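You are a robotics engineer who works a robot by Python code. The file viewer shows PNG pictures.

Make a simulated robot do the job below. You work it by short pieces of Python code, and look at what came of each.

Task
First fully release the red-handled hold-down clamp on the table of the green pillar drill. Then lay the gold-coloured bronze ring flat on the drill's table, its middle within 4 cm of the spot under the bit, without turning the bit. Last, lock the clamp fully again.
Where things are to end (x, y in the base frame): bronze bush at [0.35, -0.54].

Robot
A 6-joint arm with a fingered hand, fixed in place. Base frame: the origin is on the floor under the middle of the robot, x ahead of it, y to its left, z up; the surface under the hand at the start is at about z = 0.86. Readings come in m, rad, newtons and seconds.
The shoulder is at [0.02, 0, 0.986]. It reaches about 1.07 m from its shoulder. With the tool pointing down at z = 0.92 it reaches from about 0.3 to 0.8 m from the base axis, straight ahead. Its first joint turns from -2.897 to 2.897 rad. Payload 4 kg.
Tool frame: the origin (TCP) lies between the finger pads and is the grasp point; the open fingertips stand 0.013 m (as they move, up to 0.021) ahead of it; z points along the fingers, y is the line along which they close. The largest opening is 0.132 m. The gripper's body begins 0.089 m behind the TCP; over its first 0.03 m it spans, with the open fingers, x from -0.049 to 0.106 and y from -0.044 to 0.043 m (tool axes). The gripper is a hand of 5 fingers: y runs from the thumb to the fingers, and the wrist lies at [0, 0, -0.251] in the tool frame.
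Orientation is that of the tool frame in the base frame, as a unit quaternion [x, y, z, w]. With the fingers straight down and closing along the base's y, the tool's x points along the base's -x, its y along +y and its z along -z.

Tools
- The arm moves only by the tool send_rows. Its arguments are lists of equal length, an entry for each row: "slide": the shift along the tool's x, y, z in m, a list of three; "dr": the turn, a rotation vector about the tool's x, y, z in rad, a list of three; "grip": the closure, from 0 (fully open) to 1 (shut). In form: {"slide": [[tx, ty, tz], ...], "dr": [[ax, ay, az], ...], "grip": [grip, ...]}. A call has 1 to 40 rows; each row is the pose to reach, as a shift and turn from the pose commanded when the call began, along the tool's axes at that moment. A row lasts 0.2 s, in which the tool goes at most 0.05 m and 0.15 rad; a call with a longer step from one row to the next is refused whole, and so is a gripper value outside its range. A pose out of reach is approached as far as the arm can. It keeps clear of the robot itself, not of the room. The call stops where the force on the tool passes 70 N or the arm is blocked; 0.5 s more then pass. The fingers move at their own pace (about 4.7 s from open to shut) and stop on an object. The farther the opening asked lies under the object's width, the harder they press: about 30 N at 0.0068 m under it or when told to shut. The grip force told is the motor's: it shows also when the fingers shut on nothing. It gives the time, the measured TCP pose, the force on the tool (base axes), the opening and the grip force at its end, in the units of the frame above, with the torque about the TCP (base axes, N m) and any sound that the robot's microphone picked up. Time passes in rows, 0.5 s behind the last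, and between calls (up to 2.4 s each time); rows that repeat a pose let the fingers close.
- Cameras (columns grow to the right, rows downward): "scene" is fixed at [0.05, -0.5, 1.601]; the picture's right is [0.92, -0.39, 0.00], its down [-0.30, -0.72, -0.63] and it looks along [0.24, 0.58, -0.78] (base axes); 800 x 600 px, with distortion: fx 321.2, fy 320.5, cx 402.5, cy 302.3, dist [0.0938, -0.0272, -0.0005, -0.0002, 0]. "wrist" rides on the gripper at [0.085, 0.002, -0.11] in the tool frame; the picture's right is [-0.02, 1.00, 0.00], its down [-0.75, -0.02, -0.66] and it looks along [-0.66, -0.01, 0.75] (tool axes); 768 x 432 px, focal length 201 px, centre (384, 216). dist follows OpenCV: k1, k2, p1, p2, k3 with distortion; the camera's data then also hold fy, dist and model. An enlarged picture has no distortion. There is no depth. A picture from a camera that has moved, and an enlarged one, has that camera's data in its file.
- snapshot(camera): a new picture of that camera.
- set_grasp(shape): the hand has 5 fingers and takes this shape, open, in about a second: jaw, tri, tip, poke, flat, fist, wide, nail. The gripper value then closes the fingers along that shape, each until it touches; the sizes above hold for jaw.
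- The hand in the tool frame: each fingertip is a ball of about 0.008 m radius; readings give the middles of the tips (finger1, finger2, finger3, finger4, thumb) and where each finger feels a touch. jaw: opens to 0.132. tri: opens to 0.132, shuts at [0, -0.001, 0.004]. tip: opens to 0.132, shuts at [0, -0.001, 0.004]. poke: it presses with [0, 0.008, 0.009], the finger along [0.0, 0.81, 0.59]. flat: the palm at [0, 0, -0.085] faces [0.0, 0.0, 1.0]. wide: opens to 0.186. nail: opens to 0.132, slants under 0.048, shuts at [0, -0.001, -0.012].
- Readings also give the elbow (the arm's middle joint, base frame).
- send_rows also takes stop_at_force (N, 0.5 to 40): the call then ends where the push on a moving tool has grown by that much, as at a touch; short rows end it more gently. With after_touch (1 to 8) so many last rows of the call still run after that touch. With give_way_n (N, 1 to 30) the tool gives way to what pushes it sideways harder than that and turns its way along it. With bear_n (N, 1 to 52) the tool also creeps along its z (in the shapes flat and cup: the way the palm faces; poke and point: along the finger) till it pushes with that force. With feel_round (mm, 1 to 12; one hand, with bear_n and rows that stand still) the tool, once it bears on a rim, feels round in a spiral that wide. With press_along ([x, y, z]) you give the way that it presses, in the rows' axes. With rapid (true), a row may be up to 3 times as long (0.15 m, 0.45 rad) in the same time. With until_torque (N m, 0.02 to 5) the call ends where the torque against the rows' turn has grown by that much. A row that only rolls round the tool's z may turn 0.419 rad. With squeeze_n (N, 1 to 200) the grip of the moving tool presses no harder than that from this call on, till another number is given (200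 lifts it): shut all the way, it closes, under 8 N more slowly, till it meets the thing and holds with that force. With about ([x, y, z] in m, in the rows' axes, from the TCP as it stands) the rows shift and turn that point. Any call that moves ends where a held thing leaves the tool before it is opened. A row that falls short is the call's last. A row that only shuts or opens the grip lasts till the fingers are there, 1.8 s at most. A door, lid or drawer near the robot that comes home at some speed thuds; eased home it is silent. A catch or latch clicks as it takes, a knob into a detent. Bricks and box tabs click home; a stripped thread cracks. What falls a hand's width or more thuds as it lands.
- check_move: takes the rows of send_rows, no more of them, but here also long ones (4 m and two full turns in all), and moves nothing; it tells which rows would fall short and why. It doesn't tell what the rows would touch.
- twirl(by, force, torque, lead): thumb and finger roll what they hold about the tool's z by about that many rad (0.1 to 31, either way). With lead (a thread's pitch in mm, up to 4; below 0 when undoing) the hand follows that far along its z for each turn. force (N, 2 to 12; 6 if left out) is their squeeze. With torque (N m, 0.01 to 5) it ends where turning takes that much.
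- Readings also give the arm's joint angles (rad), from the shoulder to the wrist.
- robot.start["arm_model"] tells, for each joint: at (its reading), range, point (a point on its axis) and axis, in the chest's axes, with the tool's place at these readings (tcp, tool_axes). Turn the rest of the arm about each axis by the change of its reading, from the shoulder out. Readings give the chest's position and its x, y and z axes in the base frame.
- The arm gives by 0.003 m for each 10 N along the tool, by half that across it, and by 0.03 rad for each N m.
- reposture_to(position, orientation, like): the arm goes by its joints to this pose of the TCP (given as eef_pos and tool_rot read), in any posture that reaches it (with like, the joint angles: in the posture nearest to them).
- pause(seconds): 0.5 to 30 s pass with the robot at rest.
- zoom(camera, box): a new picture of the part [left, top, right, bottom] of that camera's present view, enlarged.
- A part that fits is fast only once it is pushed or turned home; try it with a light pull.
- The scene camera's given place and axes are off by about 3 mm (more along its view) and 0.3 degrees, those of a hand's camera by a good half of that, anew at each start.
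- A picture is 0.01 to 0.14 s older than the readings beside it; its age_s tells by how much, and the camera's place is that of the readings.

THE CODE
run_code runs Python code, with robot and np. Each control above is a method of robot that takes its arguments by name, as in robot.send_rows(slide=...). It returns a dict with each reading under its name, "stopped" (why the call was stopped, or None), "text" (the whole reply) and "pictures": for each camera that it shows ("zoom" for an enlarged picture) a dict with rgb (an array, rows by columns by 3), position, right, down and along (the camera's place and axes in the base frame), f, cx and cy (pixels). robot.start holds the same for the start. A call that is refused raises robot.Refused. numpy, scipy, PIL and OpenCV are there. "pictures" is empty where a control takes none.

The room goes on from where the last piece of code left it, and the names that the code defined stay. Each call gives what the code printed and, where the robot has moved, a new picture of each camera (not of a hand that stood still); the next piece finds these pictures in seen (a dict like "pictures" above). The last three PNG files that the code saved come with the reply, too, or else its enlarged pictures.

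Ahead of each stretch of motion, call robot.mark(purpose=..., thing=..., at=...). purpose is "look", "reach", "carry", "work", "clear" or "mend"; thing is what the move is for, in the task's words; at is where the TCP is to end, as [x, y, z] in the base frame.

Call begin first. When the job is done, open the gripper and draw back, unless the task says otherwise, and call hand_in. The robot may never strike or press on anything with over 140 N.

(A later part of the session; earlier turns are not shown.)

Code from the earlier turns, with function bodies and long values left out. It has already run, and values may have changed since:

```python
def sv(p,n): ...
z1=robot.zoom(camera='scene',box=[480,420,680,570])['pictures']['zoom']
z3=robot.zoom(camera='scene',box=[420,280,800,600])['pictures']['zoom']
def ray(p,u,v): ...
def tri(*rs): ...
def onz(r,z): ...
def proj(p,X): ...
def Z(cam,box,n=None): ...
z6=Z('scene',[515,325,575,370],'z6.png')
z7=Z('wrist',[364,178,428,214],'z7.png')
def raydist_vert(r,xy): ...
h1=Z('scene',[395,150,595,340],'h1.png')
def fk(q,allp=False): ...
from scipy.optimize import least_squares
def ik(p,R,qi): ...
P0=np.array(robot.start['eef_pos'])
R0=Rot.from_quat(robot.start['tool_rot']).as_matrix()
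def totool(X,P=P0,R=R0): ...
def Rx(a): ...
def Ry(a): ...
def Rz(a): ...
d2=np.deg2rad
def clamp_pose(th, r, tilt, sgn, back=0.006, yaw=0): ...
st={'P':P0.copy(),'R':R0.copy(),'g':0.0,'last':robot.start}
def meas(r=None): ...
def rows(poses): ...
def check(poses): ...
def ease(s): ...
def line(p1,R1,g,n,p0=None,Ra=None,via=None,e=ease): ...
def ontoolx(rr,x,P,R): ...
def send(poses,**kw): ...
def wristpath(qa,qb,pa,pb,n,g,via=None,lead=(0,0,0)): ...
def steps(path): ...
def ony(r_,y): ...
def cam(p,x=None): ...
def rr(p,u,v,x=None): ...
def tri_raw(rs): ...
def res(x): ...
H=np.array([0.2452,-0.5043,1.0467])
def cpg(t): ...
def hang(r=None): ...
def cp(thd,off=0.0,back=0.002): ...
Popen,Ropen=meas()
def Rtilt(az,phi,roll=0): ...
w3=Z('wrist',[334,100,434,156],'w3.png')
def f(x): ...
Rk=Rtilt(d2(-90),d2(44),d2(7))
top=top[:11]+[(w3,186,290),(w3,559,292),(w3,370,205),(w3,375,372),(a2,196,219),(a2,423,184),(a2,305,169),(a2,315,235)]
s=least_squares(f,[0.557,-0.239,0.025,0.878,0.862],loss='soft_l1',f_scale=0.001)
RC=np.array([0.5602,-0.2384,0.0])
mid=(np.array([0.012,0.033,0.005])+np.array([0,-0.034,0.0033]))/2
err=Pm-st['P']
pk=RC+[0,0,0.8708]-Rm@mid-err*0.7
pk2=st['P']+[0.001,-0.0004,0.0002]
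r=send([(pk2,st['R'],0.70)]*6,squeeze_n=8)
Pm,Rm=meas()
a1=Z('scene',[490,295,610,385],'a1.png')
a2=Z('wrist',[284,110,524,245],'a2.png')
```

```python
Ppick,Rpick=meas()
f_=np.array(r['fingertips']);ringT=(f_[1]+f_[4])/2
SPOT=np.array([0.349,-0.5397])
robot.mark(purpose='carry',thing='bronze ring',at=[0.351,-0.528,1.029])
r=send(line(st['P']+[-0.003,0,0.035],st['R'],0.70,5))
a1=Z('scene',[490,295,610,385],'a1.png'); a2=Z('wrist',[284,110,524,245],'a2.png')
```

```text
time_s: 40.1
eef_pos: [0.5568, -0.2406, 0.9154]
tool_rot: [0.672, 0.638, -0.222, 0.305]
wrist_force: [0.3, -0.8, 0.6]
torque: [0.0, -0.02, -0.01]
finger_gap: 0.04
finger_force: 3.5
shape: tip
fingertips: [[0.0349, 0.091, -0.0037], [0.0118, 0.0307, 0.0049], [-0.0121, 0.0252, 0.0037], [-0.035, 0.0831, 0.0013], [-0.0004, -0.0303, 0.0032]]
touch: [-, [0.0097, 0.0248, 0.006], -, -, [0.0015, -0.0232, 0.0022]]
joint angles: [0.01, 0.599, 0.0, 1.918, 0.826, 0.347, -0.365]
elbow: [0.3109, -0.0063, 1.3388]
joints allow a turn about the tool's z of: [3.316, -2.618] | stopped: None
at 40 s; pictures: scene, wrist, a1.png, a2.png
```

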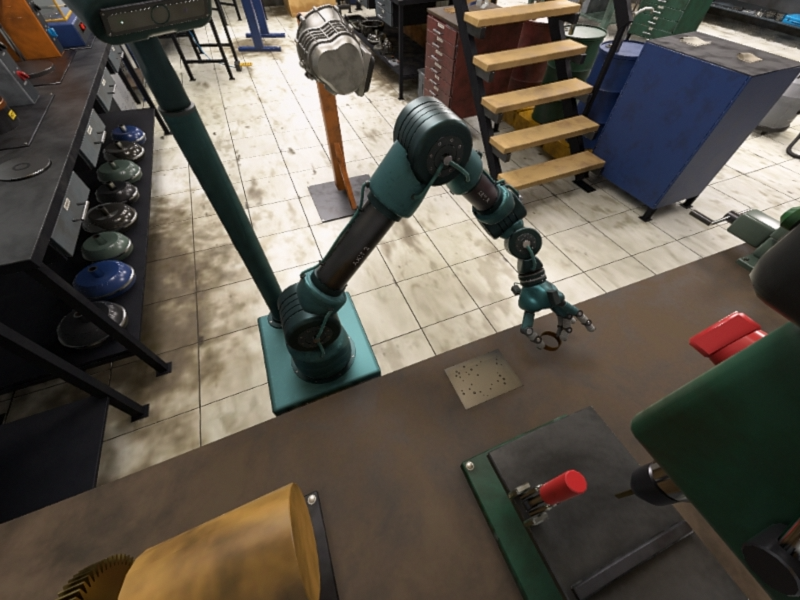

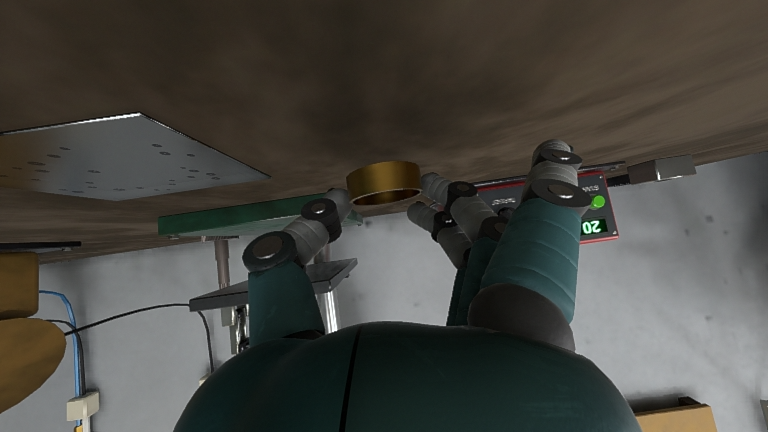

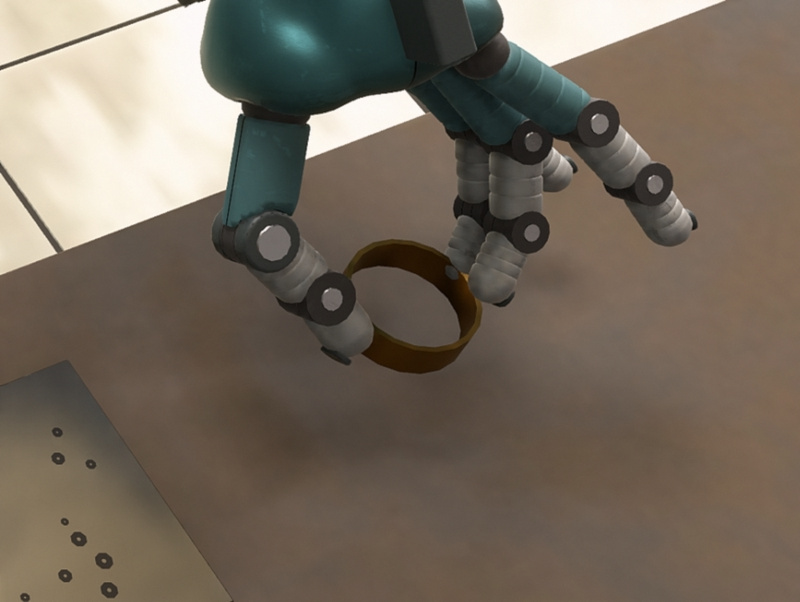

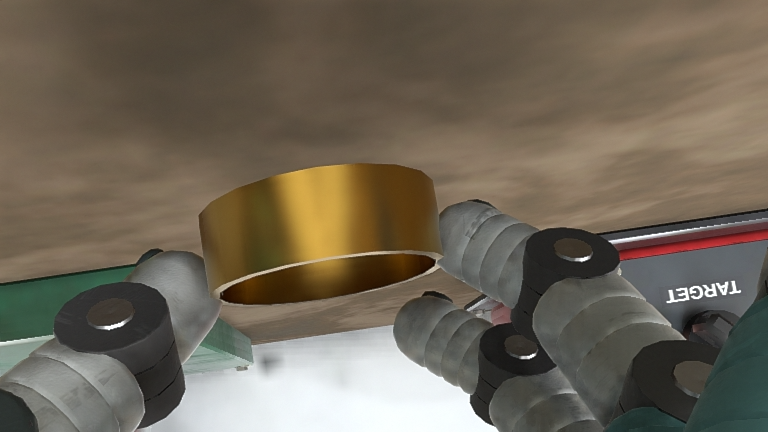

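```python
st['P'],st['R']=meas()
Rp=Rtilt(d2(-90),d2(46),d2(9))
ZT=1.009
pplace=np.array([0.353,-0.527,ZT+0.0125])-Rp@ringT
prep=pplace+[0.002,0.055,0.02]
print(pplace)
path=line(prep,Rp,0.725,17,via=[[0.53,-0.245,1.03],[0.37,-0.33,1.085]])
print(steps(path).max(0),[p.round(3) for p,_,_ in path[8:]])
r=send(path)
Pm,Rm=meas()
print([(Pm+Rm@np.array(t)).round(4) for t in r['fingertips']])
a1=Z('scene',[460,350,700,540],'a1.png'); a2=Z('wrist',[184,80,624,328],'a2.png')
```

```text
[ 0.3511977  -0.52882639  1.02808491]
[0.03422642 0.00426728] [array([ 0.439, -0.316,  1.044]), array([ 0.416, -0.34 ,  1.053]), array([ 0.396, -0.365,  1.058]), array([ 0.38 , -0.392,  1.059]), array([ 0.368, -0.417,  1.058]), array([ 0.36 , -0.439,  1.055]), array([ 0.356, -0.458,  1.052]), array([ 0.354, -0.47 ,  1.049]), array([ 0.353, -0.474,  1.048])]
time_s: 44.0
eef_pos: [0.3544, -0.4736, 1.0471]
tool_rot: [0.669, 0.628, -0.226, 0.327]
wrist_force: [-0.2, -0.2, -0.3]
torque: [-0.03, -0.01, 0.02]
finger_gap: 0.0394
finger_force: 8.5
shape: tip
fingertips: [[0.035, 0.0828, 0.0014], [0.012, 0.0305, 0.007], [-0.0119, 0.0206, 0.0036], [-0.0349, 0.078, 0.0034], [-0.0003, -0.0302, 0.0039]]
touch: [-, [0.0105, 0.0254, 0.0064], -, -, [0.0014, -0.0221, 0.0021]]
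joint angles: [0.661, 0.218, 0.0, 2.087, 0.534, 0.152, -0.873]
elbow: [0.1264, -0.0842, 1.4175]
joints allow a turn about the tool's z of: [3.84, -2.094] | stopped: None
[array([ 0.4402, -0.4502,  1.0339]), array([ 0.3866, -0.4703,  1.0384]), array([ 0.3738, -0.4844,  1.0563]), array([ 0.428 , -0.5   ,  1.0816]), array([ 0.3249, -0.4767,  1.04  ])]
at 44 s; pictures: scene, wrist, a1.png, a2.png
```

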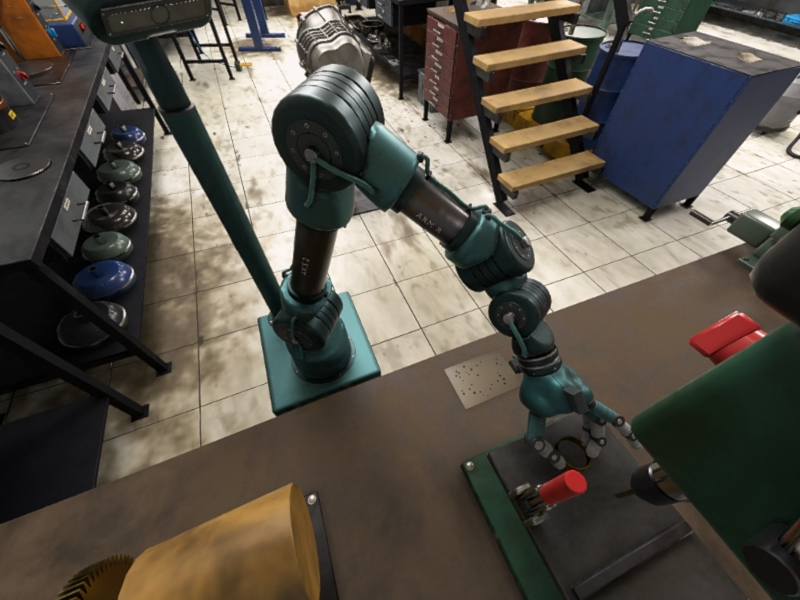

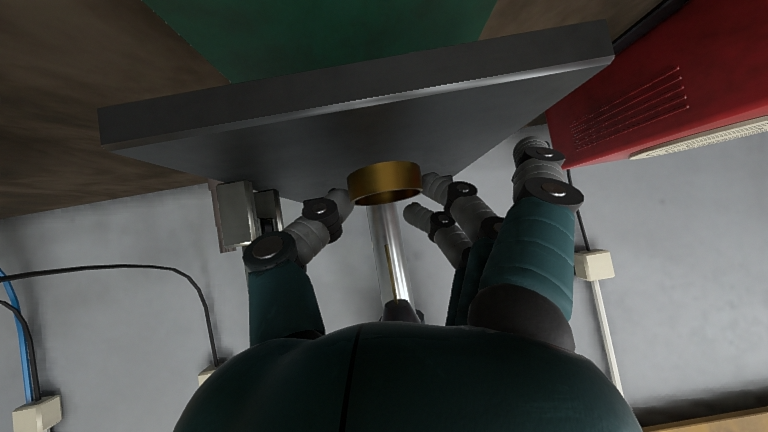

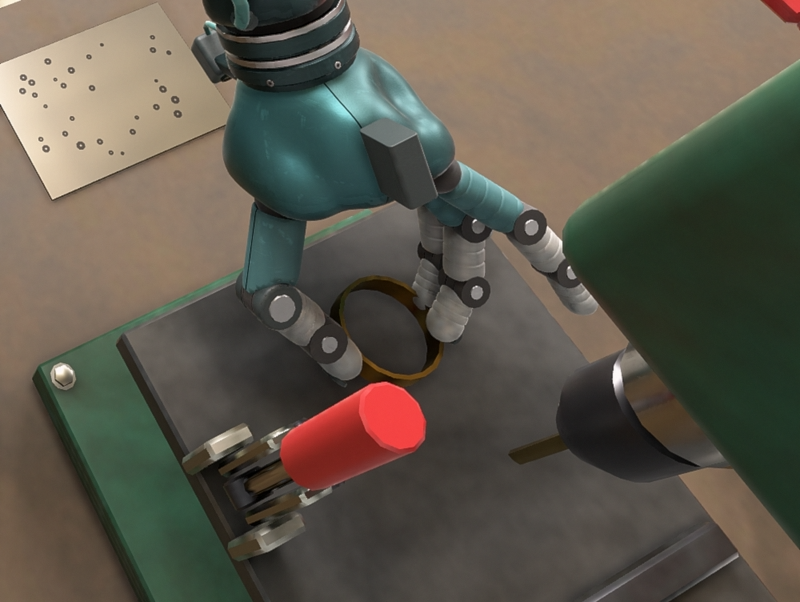

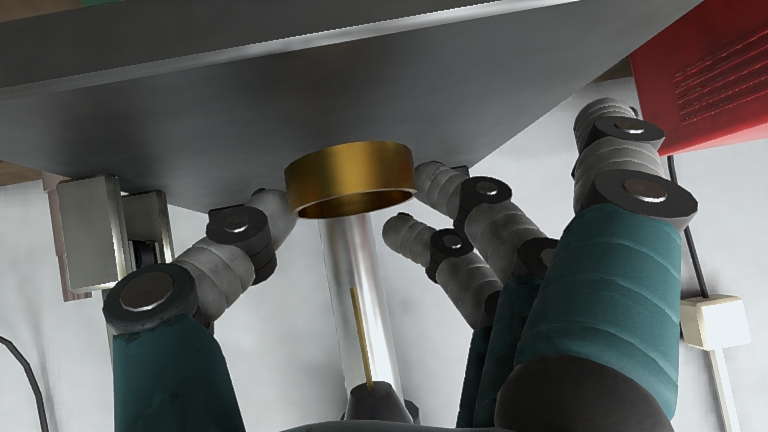

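```python
cA=robot.zoom(camera='scene',box=[490,295,610,385])['pictures']['zoom'];cB=robot.zoom(camera='scene',box=[440,360,700,555])['pictures']['zoom']
def tr(c,u,v,P,R):
    o,d=rr(c,u,v);return R.T@(o-P),R.T@d
b_a=tri(tr(cA,441,110,Ppick,Rpick),tr(a1,438,198,Pm,Rm),tr(cB,228,80,Popen,Ropen));print(b_a)
b_b=tri(tr(cA,412,122,Ppick,Rpick),tr(a1,413,208,Pm,Rm),tr(cB,200,97,Popen,Ropen),tr(h1,612,158,P0,R0));print(b_b)
Rp=Rtilt(d2(-90),d2(47),d2(11.5))
pplace=np.array([0.355,-0.527,ZT+0.0135])-Rp@ringT
for n_,t in dict(boxa=b_a[0],boxb=b_b[0],palm=[-0.051,0.02,-0.089],f4base=[-0.046,0.03,-0.08],thumbpip=[0,-0.058,-0.05],cam=[0.106,0,-0.11]).items():
    X=pplace+Rp@np.array(t);print(n_,X.round(3),'from spindle axis',round(np.hypot(*(X[:2]-SPOT)),4))
q,e=ik(pplace,Rp,r['joint angles']);print(q.round(2),[p.round(3) for p in fk(q,True)[2][4:]])
print('table corners',tri(rr(z1,49,147),rr(seen['wrist'],101,148)),tri(rr(z3,408,243),rr(seen['wrist'],613,60)))
Z('scene',[460,350,700,540],'a1.png');
```

```text
(array([-0.0684,  0.006 , -0.1034]), [0.0017, 0.0011, 0.0022])
(array([-0.0689, -0.0068, -0.1041]), [0.0011, 0.0002, 0.0014, 0.0006])
boxa [ 0.335 -0.5    1.148] from spindle axis 0.0424
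boxb [ 0.322 -0.5    1.147] from spindle axis 0.0483
palm [ 0.353 -0.498  1.129] from spindle axis 0.0415
f4base [ 0.365 -0.502  1.121] from spindle axis 0.0412
thumbpip [ 0.289 -0.492  1.051] from spindle axis 0.0764
cam [ 0.353 -0.376  1.027] from spindle axis 0.1638
[ 0.78  0.3   0.    2.03  0.44  0.06 -0.89] [array([ 0.305, -0.281,  1.249]), array([ 0.319, -0.345,  1.197]), array([ 0.328, -0.396,  1.15 ])]
table corners (array([ 0.2407, -0.42  ,  1.0098]), [0.0004, 0.0004]) (array([ 0.4586, -0.4202,  1.0097]), [0.0019, 0.0019])
at 44 s; pictures: a1.png
```

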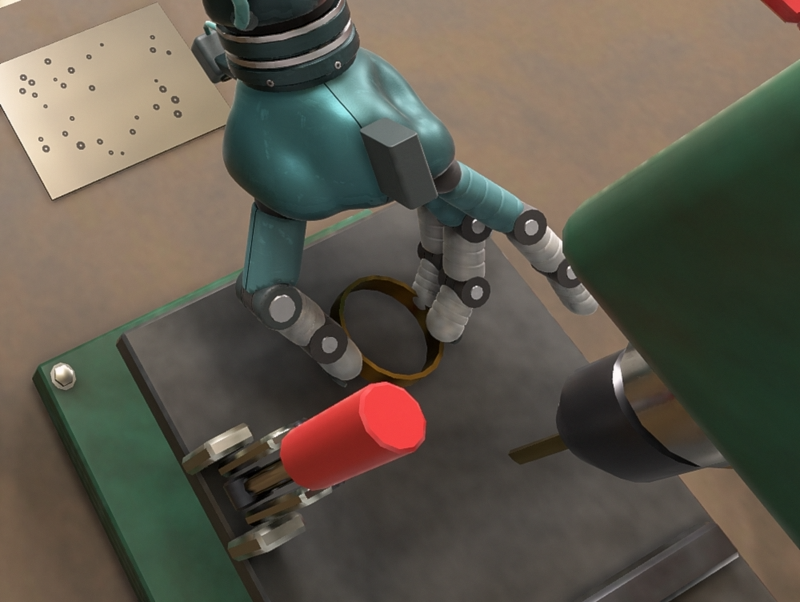

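```python
pplace=np.array([0.352,-0.533,ZT+0.0115])-Rp@ringT
robot.mark(purpose='carry',thing='bronze ring',at=pplace.tolist())
path=line(pplace,Rp,0.725,14,via=[pplace+[0,0.015,0.014],pplace+[0,0,0.012]],e=lambda s:s)
r=send(path,stop_at_force=3)
Pm,Rm=meas()
print([(Pm+Rm@np.array(t)).round(4) for t in r['fingertips']])
a1=Z('scene',[460,370,700,560],'a1.png'); a2=Z('wrist',[284,110,584,280],'a2.png')
```

```text
time_s: 48.0
eef_pos: [0.3515, -0.534, 1.03]
tool_rot: [0.672, 0.62, -0.215, 0.343]
wrist_force: [0.2, 0.3, 0.5]
torque: [0.02, 0.07, -0.02]
finger_gap: 0.0393
finger_force: 7.6
shape: tip
fingertips: [[0.0353, 0.0805, 0.002], [0.012, 0.0305, 0.007], [-0.0119, 0.0206, 0.0036], [-0.0349, 0.078, 0.0034], [-0.0003, -0.0302, 0.0039]]
touch: [-, [0.0094, 0.0258, 0.0064], -, -, [0.0019, -0.0224, 0.0021]]
joint angles: [0.792, 0.302, 0.0, 2.014, 0.428, 0.077, -0.915]
elbow: [0.1415, -0.1239, 1.409]
joints allow a turn about the tool's z of: [3.84, -2.094]
stopped in row 14: the force on the tool changed by as much as was asked; the commanded pose now lies on the row's line, as far along as the tool got | stopped: stopped in row 14: the force on the tool changed by as much as was asked; the commanded pose now lies on the row's line, as far along as the tool got
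[array([ 0.4356, -0.5109,  1.0191]), array([ 0.384 , -0.5307,  1.0227]), array([ 0.3705, -0.5447,  1.0401]), array([ 0.4236, -0.5601,  1.0678]), array([ 0.3224, -0.5372,  1.0217])]
at 48 s; pictures: scene, wrist, a1.png, a2.png
```

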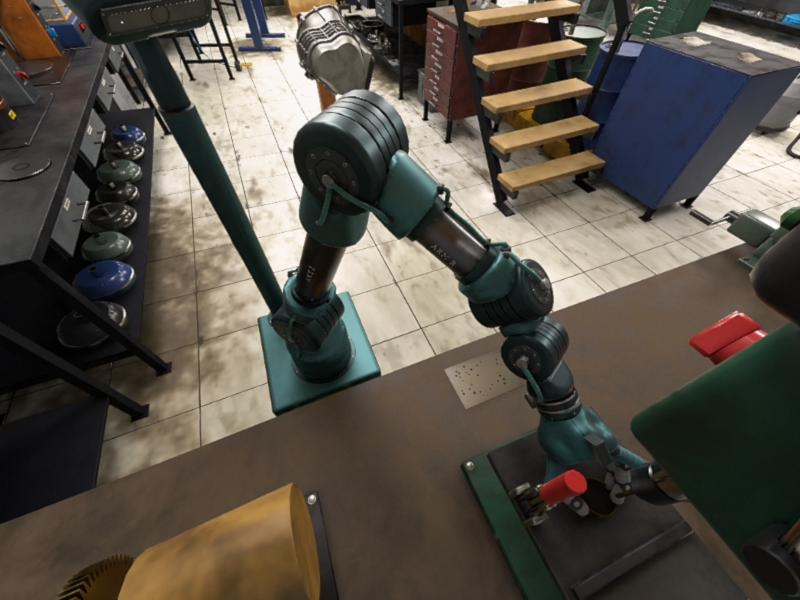

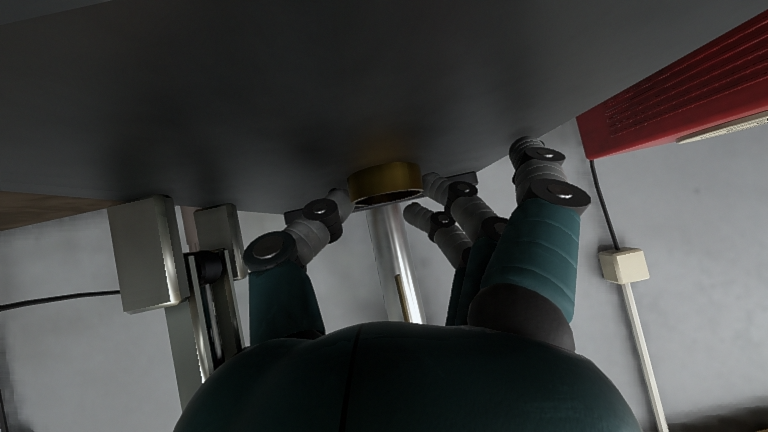

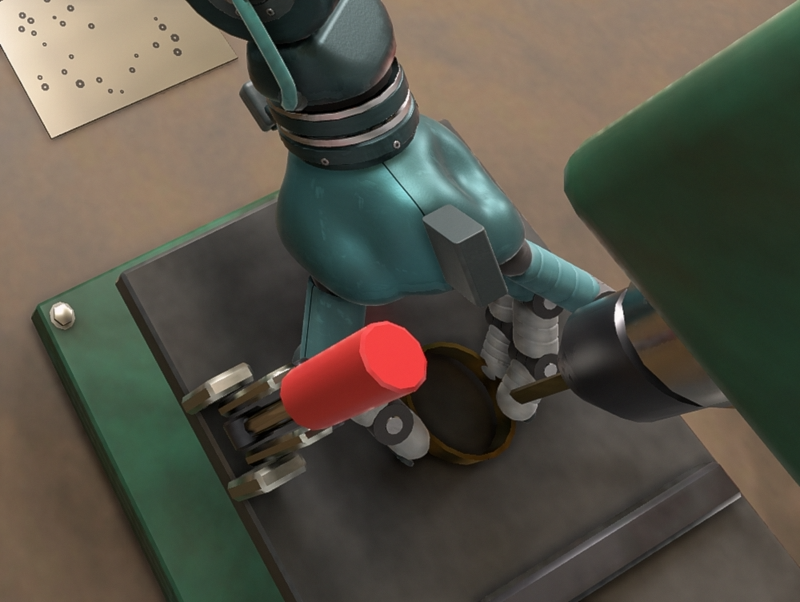

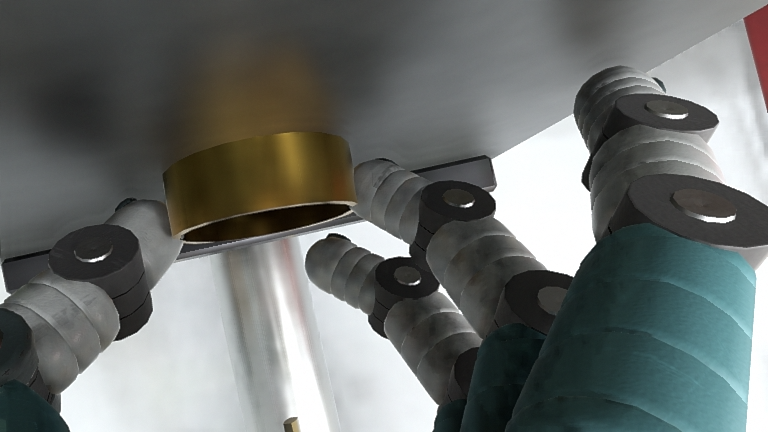

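```python
robot.mark(purpose='clear',thing='bronze ring',at=[0.355,-0.47,1.06])
P_,R_=st['P'].copy(),st['R'].copy()
r=send([(P_+[0,0,dz],R_,0.52) for dz in (0,0.0005,0.0015,0.003,0.004)])
a1=Z('scene',[460,370,700,560],'a1.png'); a2=Z('wrist',[284,110,584,280],'a2.png')
def push_pose(thd,gap,tl,rr_=0.125,dy=0.0,tip=np.array([0,0.0015,0.004])):
    _,R=clamp_pose(d2(thd),rr_,d2(tl),-1)
    c=H+Ry(-d2(thd))@np.array([rr_,dy,gap])
    return c-R@tip,R
for tl in (5,10,15):
    p,R=push_pose(90,0.03,tl,dy=0.055);print(tl,p,ik(p,R,[0.65,0.22,0,2.46,1.19,-0.65,-0.58]))
    p,R=push_pose(90,0.03,tl,dy=0.0);print(tl,p,ik(p,R,[0.65,0.22,0,2.46,1.19,-0.65,-0.58]))
```

```text
time_s: 50.5
eef_pos: [0.3512, -0.5342, 1.0333]
tool_rot: [0.675, 0.617, -0.217, 0.342]
wrist_force: [0.0, 0.3, 0.8]
torque: [0.02, -0.02, 0.0]
finger_gap: 0.0654
finger_force: 0.0
shape: tip
fingertips: [[0.0349, 0.1024, -0.0116], [0.0119, 0.039, 0.0058], [-0.0118, 0.0392, 0.0044], [-0.0354, 0.1027, -0.0118], [-0.0003, -0.044, 0.0034]]
joint angles: [0.787, 0.3, 0.0, 2.009, 0.438, 0.087, -0.911]
elbow: [0.1423, -0.1215, 1.405]
joints allow a turn about the tool's z of: [3.84, -2.094] | stopped: None
5 [ 0.21335708 -0.44544595  1.1717    ] (array([ 0.54628178,  0.10152454,  0.        ,  2.56563   ,  1.2309961 ,
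       -0.5312683 , -0.5756044 ]), np.float64(0.014372425449510562))
5 [ 0.21335708 -0.50044595  1.1717    ] (array([ 0.71661851,  0.16817791,  0.        ,  2.49502353,  1.12502919,
       -0.69347053, -0.64181477]), np.float64(1.234460983032893e-08))
10 [ 0.2130282  -0.44562124  1.1717    ] (array([ 0.6412059 ,  0.02915387,  0.        ,  2.56563   ,  1.0410474 ,
       -0.64127868, -0.74146885]), np.float64(0.0196380472223431))
10 [ 0.2130282  -0.50062124  1.1717    ] (array([ 0.80378944,  0.116984  ,  0.        ,  2.51222889,  0.94119789,
       -0.80814927, -0.78906722]), np.float64(2.834430587378255e-11))
15 [ 0.21271584 -0.44582453  1.1717    ] (array([ 0.78931474, -0.04352968,  0.        ,  2.56563   ,  0.74849526,
       -0.75293803, -0.98300005]), np.float64(0.021509545234697884))
15 [ 0.21271584 -0.50082453  1.1717    ] (array([ 0.93885319,  0.05814413,  0.        ,  2.51597405,  0.62515203,
       -0.90450634, -1.05461709]), np.float64(2.773121870478945e-12))
at 51 s; pictures: scene, wrist, a1.png, a2.png
```

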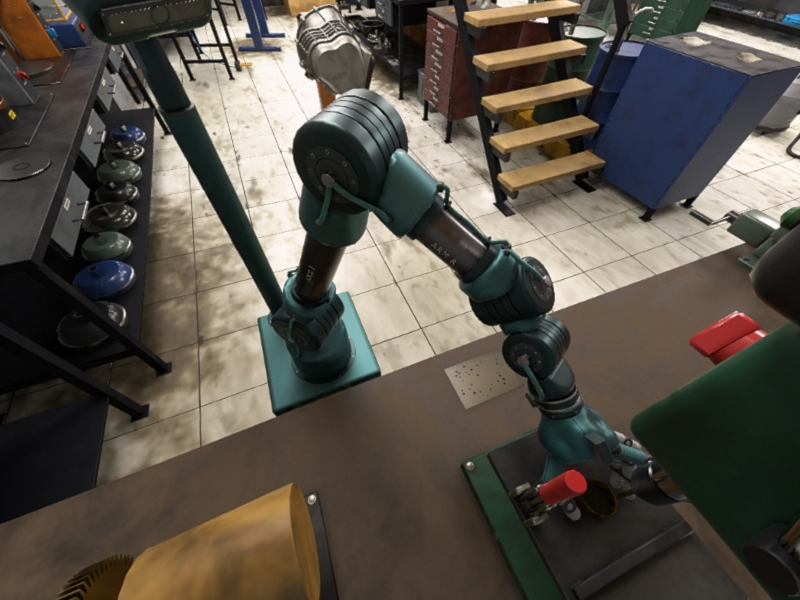

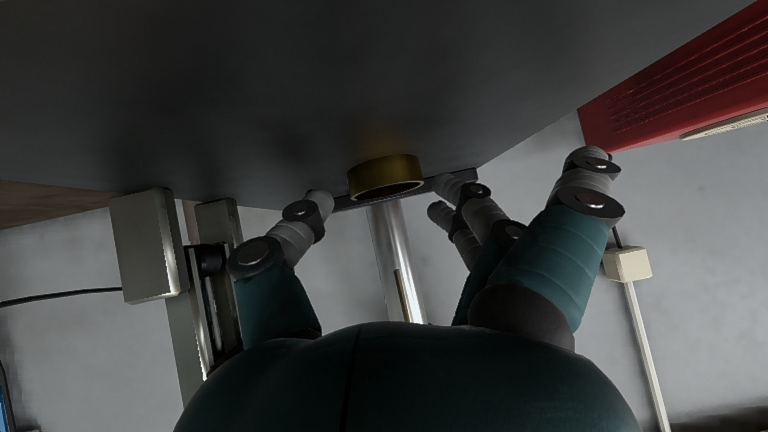

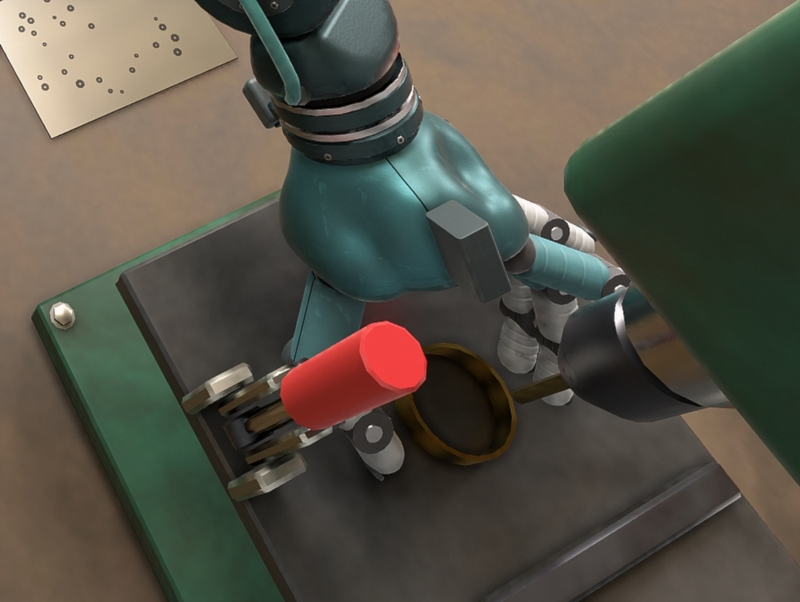

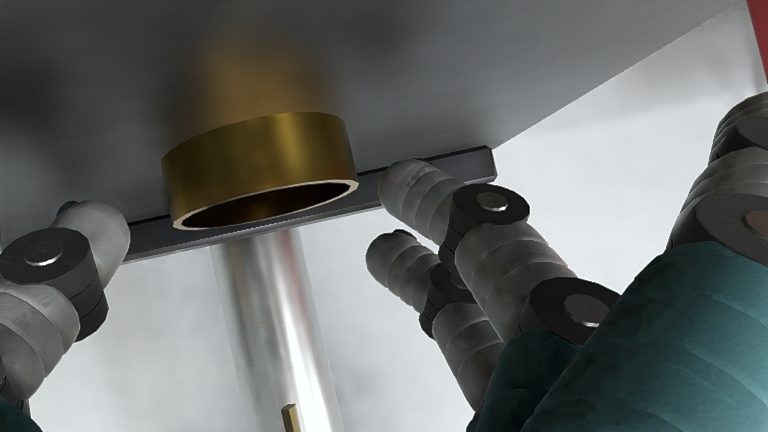

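```python
st['P'],st['R']=meas()
R90=Rtilt(d2(-82),d2(62))
pp=np.array([0.222,-0.452,1.168])
print(ik(pp,R90,r['joint angles']))
path=line(pp,R90,0.52,16,via=[[0.356,-0.49,1.05],[0.365,-0.40,1.085],[0.25,-0.42,1.16]])
print(steps(path).max(0),[p.round(3) for p,_,_ in path])
robot.mark(purpose='reach',thing='red handle of the hold-down clamp',at=[0.222,-0.50,1.17])
r=send(path)
if r:
    r=robot.set_grasp(shape='poke');st['last']=r;st['g']=0.0;print(r['text'])
a1=Z('scene',[420,340,700,550],'a1.png')
```

```text
(array([ 0.77846969, -0.140655  ,  0.        ,  2.29560914,  0.56589362,
        0.00483258, -1.22928558]), np.float64(7.842052450333327e-14))
[0.02587487 0.03254971] [array([ 0.351, -0.532,  1.034]), array([ 0.352, -0.526,  1.036]), array([ 0.353, -0.516,  1.04 ]), array([ 0.353, -0.502,  1.047]), array([ 0.352, -0.485,  1.055]), array([ 0.347, -0.468,  1.067]), array([ 0.338, -0.452,  1.081]), array([ 0.324, -0.439,  1.097]), array([ 0.306, -0.431,  1.114]), array([ 0.286, -0.429,  1.13 ]), array([ 0.267, -0.43 ,  1.144]), array([ 0.249, -0.435,  1.155]), array([ 0.236, -0.441,  1.162]), array([ 0.228, -0.447,  1.166]), array([ 0.223, -0.451,  1.168]), array([ 0.222, -0.452,  1.168])]
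time_s: 54.1
eef_pos: [0.2203, -0.453, 1.17]
tool_rot: [0.562, 0.647, -0.339, 0.388]
wrist_force: [-0.6, -0.7, -0.5]
torque: [-0.01, 0.03, 0.02]
finger_gap: 0.0641
finger_force: 0.1
shape: tip
fingertips: [[0.0349, 0.1024, -0.0116], [0.0119, 0.039, 0.0058], [-0.0118, 0.0392, 0.0044], [-0.0354, 0.1027, -0.0118], [-0.0009, -0.0432, 0.0025]]
joint angles: [0.791, -0.145, 0.0, 2.288, 0.557, 0.014, -1.243]
elbow: [-0.0014, 0.0195, 1.4414]
joints allow a turn about the tool's z of: [4.189, -1.745] | stopped: None
time_s: 55.7
eef_pos: [0.2207, -0.4528, 1.1701]
tool_rot: [0.562, 0.647, -0.339, 0.388]
wrist_force: [-0.5, 1.4, 1.0]
torque: [-0.03, 0.02, -0.03]
finger_gap: 0.0
finger_force: 0.1
shape: poke
fingertips: [[0.0353, 0.0096, -0.0299], [0.0118, 0.0221, -0.0147], [-0.0124, 0.0224, -0.0151], [-0.0353, 0.0087, -0.0311], [-0.0001, 0.0256, -0.0143]]
joint angles: [0.789, -0.145, 0.0, 2.29, 0.559, 0.014, -1.241]
elbow: [0.0027, 0.0178, 1.4415]
chest position: [-0.0005, 0.0005, 0.9862]
chest axes: [[1.0, 0.0, 0.0], [0.0, 1.0, 0.0], [0.0, 0.0, 1.0]]
at 56 s; pictures: scene, wrist, a1.png
```

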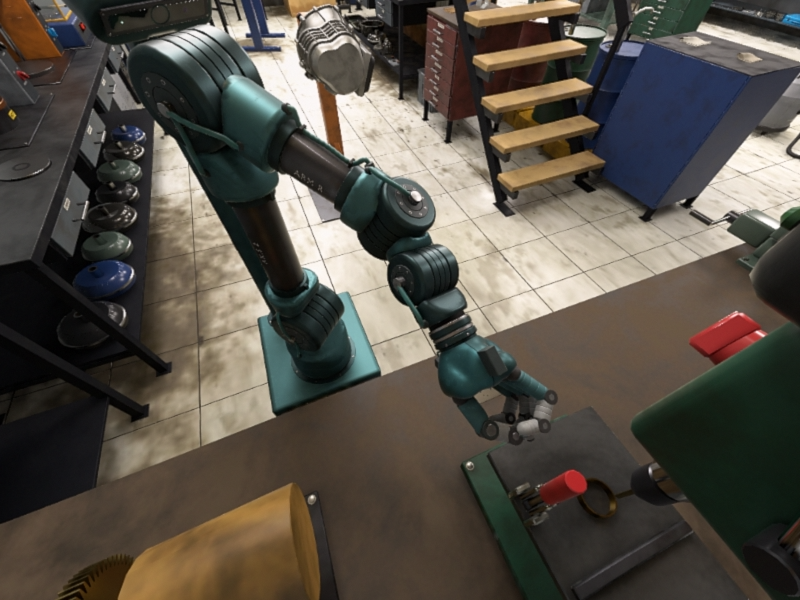

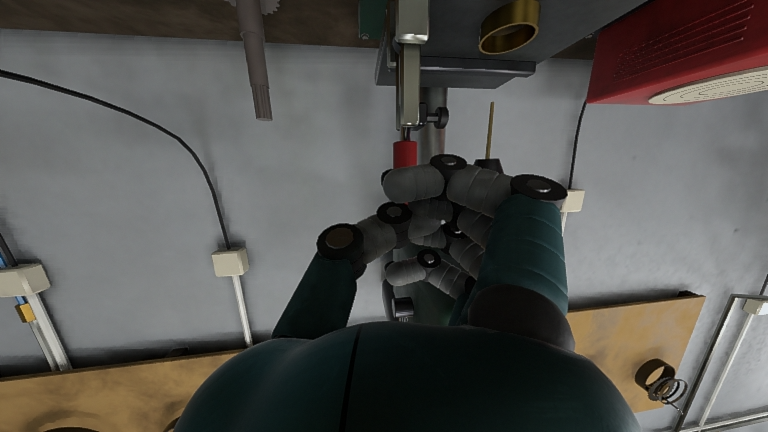

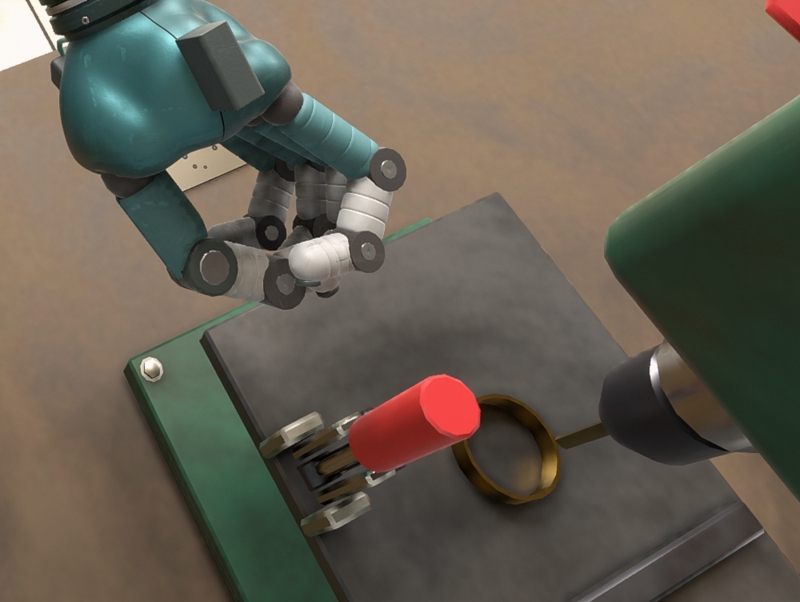

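```python
s_=robot.snapshot(camera='wrist');print(s_['text'])
a1=Z('scene',[460,370,580,460],'a1.png'); a2=Z('wrist',[284,130,604,310],'a2.png')
print(check([(st['P'],st['R'],0.0)]))
```

```text
taken
every row is in reach
fingertips at the last pose, as now bent (base frame): [[0.224, -0.409, 1.153], [0.24, -0.431, 1.166], [0.242, -0.442, 1.187], [0.228, -0.44, 1.215], [0.245, -0.436, 1.177]]
None
at 56 s; pictures: scene, wrist, a1.png, a2.png
```

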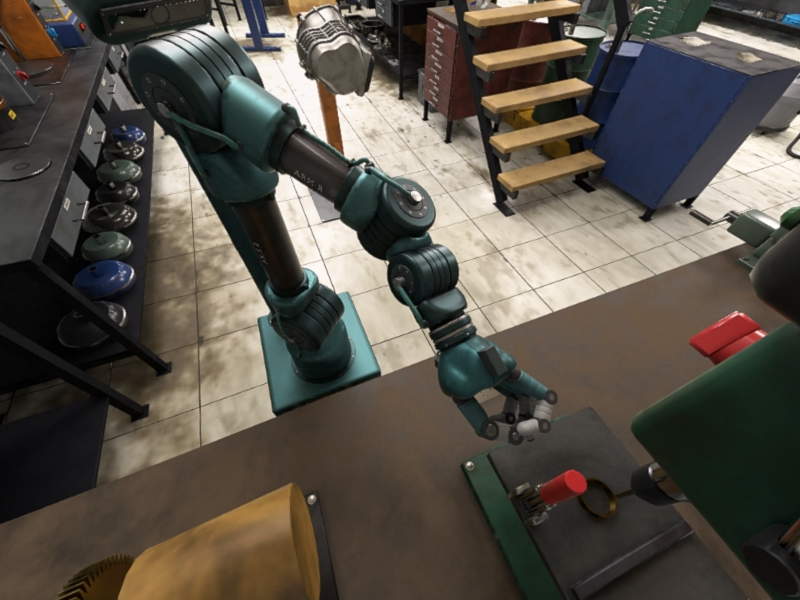

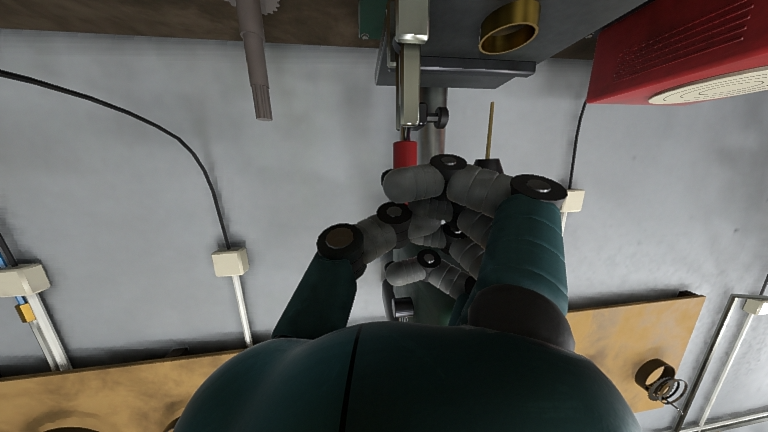

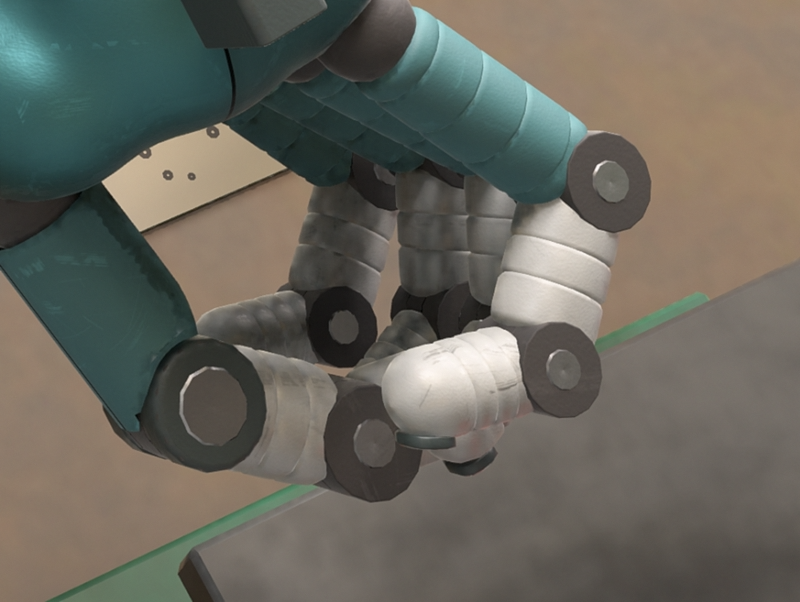

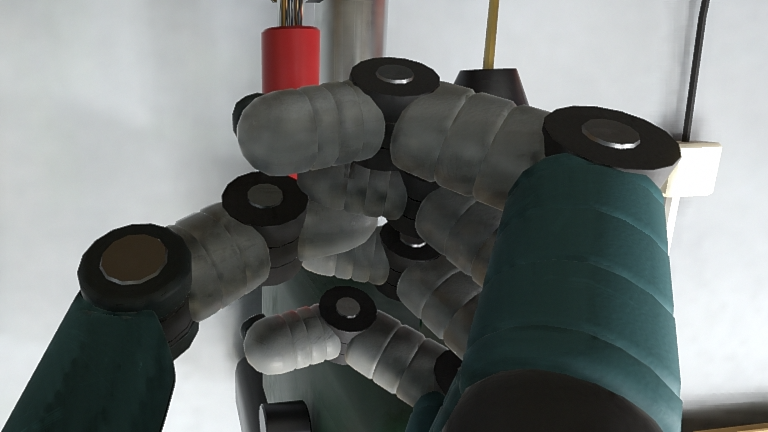

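```python
g1=Z('scene',[560,465,650,532],'g1.png'); g2=Z('wrist',[455,0,565,62],'g2.png')
```

```text
at 56 s; pictures: g1.png, g2.png
```

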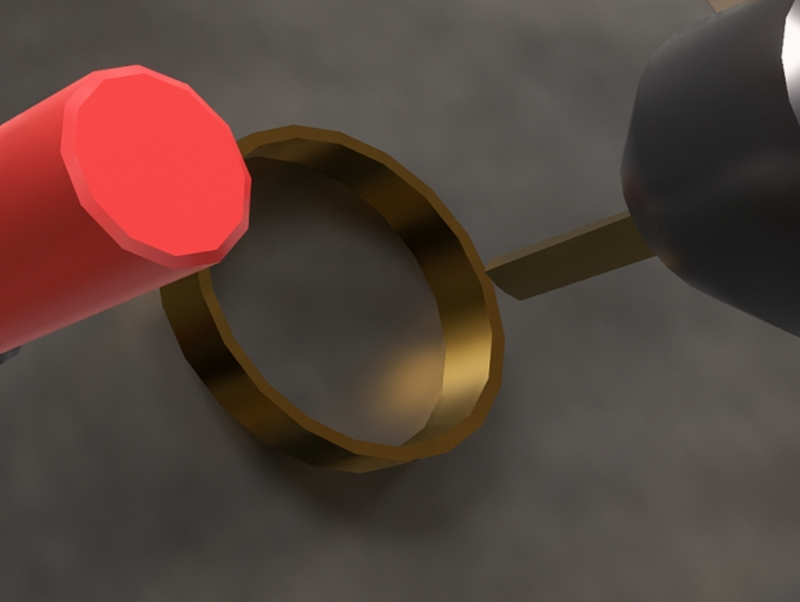

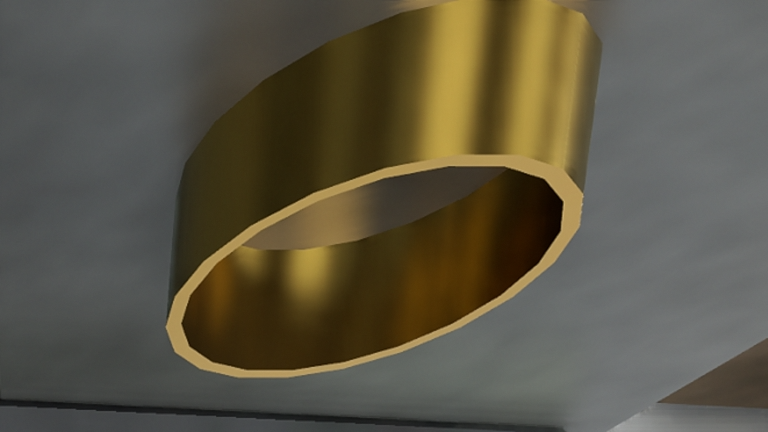

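```python
top=[(g1,295,125),(g1,385,153),(g1,467,233),(g1,505,345),(g1,460,447),(g1,410,461),(g1,272,416),(g1,199,275),(g2,166,325),(g2,240,378),(g2,420,347),(g2,582,215),(g2,510,154),(g2,315,194)]
bot=[(g1,160,295),(g1,255,436),(g1,355,473),(g2,215,120),(g2,330,42),(g2,590,20)]
s=least_squares(f,[0.353,-0.534,0.025,1.026,1.01]);print(s.x.round(4),np.round(s.fun,4));rf=s.x
RG_=0.124
def cp(thd,off=0.0,back=0.002):
    tl=d2(np.interp(thd,[0,30,90],[27,19,10]))
    p,R=clamp_pose(d2(thd),RG_,tl,-1,back=back)
    return p+off*R[:,1],R
def ringdist(X): return round(float(np.hypot(max(0,np.hypot(*(X[:2]-rf[:2]))-rf[2]),max(0,X[2]-rf[3]))),4)
p,R=cp(0,back=0.003)
for yf in (0.017,0.024):
  for x in (0.035,0.012,-0.012):
    print(yf,x,'tip',ringdist(p+R@[x,yf,0.005])-0.008,'nail',ringdist(p+R@[x,yf+0.004,0.015]),(p+R@[x,yf+0.004,0.015]).round(4),'dip z',(p+R@[x,yf*0.7+0.031,-0.008])[2].round(4))
print('thumb nail',p+R@[0,-0.022,0.015],p+R@[0,-0.032,0.015])
for t in (20,30,40,50,60):
    p,R=cp(t,back=0.003);X=p+R@[-0.006,-0.022,0.015];print(t,X.round(3),round(np.hypot(*(X[:2]-SPOT)),4),(p+R@[-0.035,0.02,0.015]).round(3))
```

```text
[ 0.3554 -0.5339  0.0252  1.0244  1.0086] [-0.0005 -0.0008 -0.0007 -0.0005  0.0001  0.0001  0.0021 -0.0002 -0.0012
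 -0.0006  0.0009  0.0009  0.0004 -0.0009  0.0002  0.0004  0.0001 -0.0005
 -0.0003  0.0011]
0.017 0.035 tip 0.0093 nail 0.0103 [ 0.3342 -0.5055  1.0225] dip z 1.0135
0.017 0.012 tip 0.0040999999999999995 nail 0.0033 [ 0.3572 -0.5055  1.0225] dip z 1.0135
0.017 -0.012 tip 0.011699999999999999 nail 0.0131 [ 0.3812 -0.5055  1.0225] dip z 1.0135
0.024 0.035 tip 0.0109 nail 0.0129 [ 0.3342 -0.5023  1.0163] dip z 1.0091
0.024 0.012 tip 0.0055 nail 0.0064 [ 0.3572 -0.5023  1.0163] dip z 1.0091
0.024 -0.012 tip 0.0133 nail 0.0155 [ 0.3812 -0.5023  1.0163] dip z 1.0091
thumb nail [ 0.3692     -0.52497987  1.06085426] [ 0.3692     -0.52951977  1.06976432]
20 [ 0.362 -0.524  1.106] 0.0206 [ 0.402 -0.508  1.079]
30 [ 0.349 -0.523  1.126] 0.0169 [ 0.394 -0.509  1.106]
40 [ 0.334 -0.522  1.144] 0.0232 [ 0.382 -0.51   1.132]
50 [ 0.315 -0.522  1.158] 0.0383 [ 0.365 -0.51   1.154]
60 [ 0.294 -0.521  1.168] 0.0576 [ 0.344 -0.511  1.173]
at 56 s; pictures: none, as the robot has not moved
```

```python
RG_=0.1205
def cp(thd,off=0.0,back=0.003):
    tl=d2(np.interp(thd,[0,32,90],[27,17,13]))
    p,R=clamp_pose(d2(thd),RG_,tl,-1,back=back)
    return p+off*R[:,1],R
robot.mark(purpose='mend',thing='fingers caught in the poke shape',at=st['P'].tolist())
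r=robot.set_grasp(shape='jaw');st['last']=r;print(r['text'])
st['P'],st['R']=meas()
p,R=cp(90,off=-0.001)
ftp=np.array(r['fingertips'])
if ftp[4,1]<-0.03 and ftp[:4,1].min()>0.03:
    robot.mark(purpose='reach',thing='red handle of the hold-down clamp',at=p.tolist())
    r=send(line(p,R,0.70,13,via=[p-0.035*R[:,2]]),squeeze_n=30,stop_at_force=5)
    print(p)
a1=Z('scene',[440,360,700,555],'a1.png'); a2=Z('wrist',[184,0,584,280],'a2.png')
```

```text
time_s: 56.6
eef_pos: [0.2207, -0.4529, 1.17]
tool_rot: [0.562, 0.647, -0.339, 0.388]
wrist_force: [1.0, 0.5, 0.3]
torque: [0.0, 0.0, -0.02]
finger_gap: 0.1309
finger_force: 0.1
shape: jaw
fingertips: [[0.0355, 0.0693, 0.0055], [0.0124, 0.0761, 0.0056], [-0.0117, 0.0779, 0.0046], [-0.0351, 0.0697, 0.0066], [0.0002, -0.072, 0.0051]]
joint angles: [0.789, -0.145, 0.0, 2.288, 0.559, 0.012, -1.241]
elbow: [0.0027, 0.0178, 1.4415]
chest position: [-0.0005, 0.0005, 0.9862]
chest axes: [[1.0, 0.0, 0.0], [0.0, 1.0, 0.0], [0.0, 0.0, 1.0]]
time_s: 59.8
eef_pos: [0.2455, -0.5007, 1.1655]
tool_rot: [0.44, 0.554, -0.438, 0.555]
wrist_force: [1.1, -0.1, -0.9]
torque: [-0.02, 0.02, -0.02]
finger_gap: 0.04
finger_force: 0.1
shape: jaw
fingertips: [[0.0347, 0.0282, 0.005], [0.012, 0.0275, 0.0054], [-0.0118, 0.0279, 0.0051], [-0.0351, 0.0279, 0.0059], [-0.0004, -0.03, 0.0023]]
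joint angles: [0.773, 0.143, 0.0, 2.487, 0.916, -0.826, -0.803]
elbow: [0.0938, -0.0712, 1.4312]
joints allow a turn about the tool's z of: [3.84, -2.094] | stopped: None
[ 0.24355078 -0.50160184  1.1672    ]
at 60 s; pictures: scene, wrist, a1.png, a2.png
```

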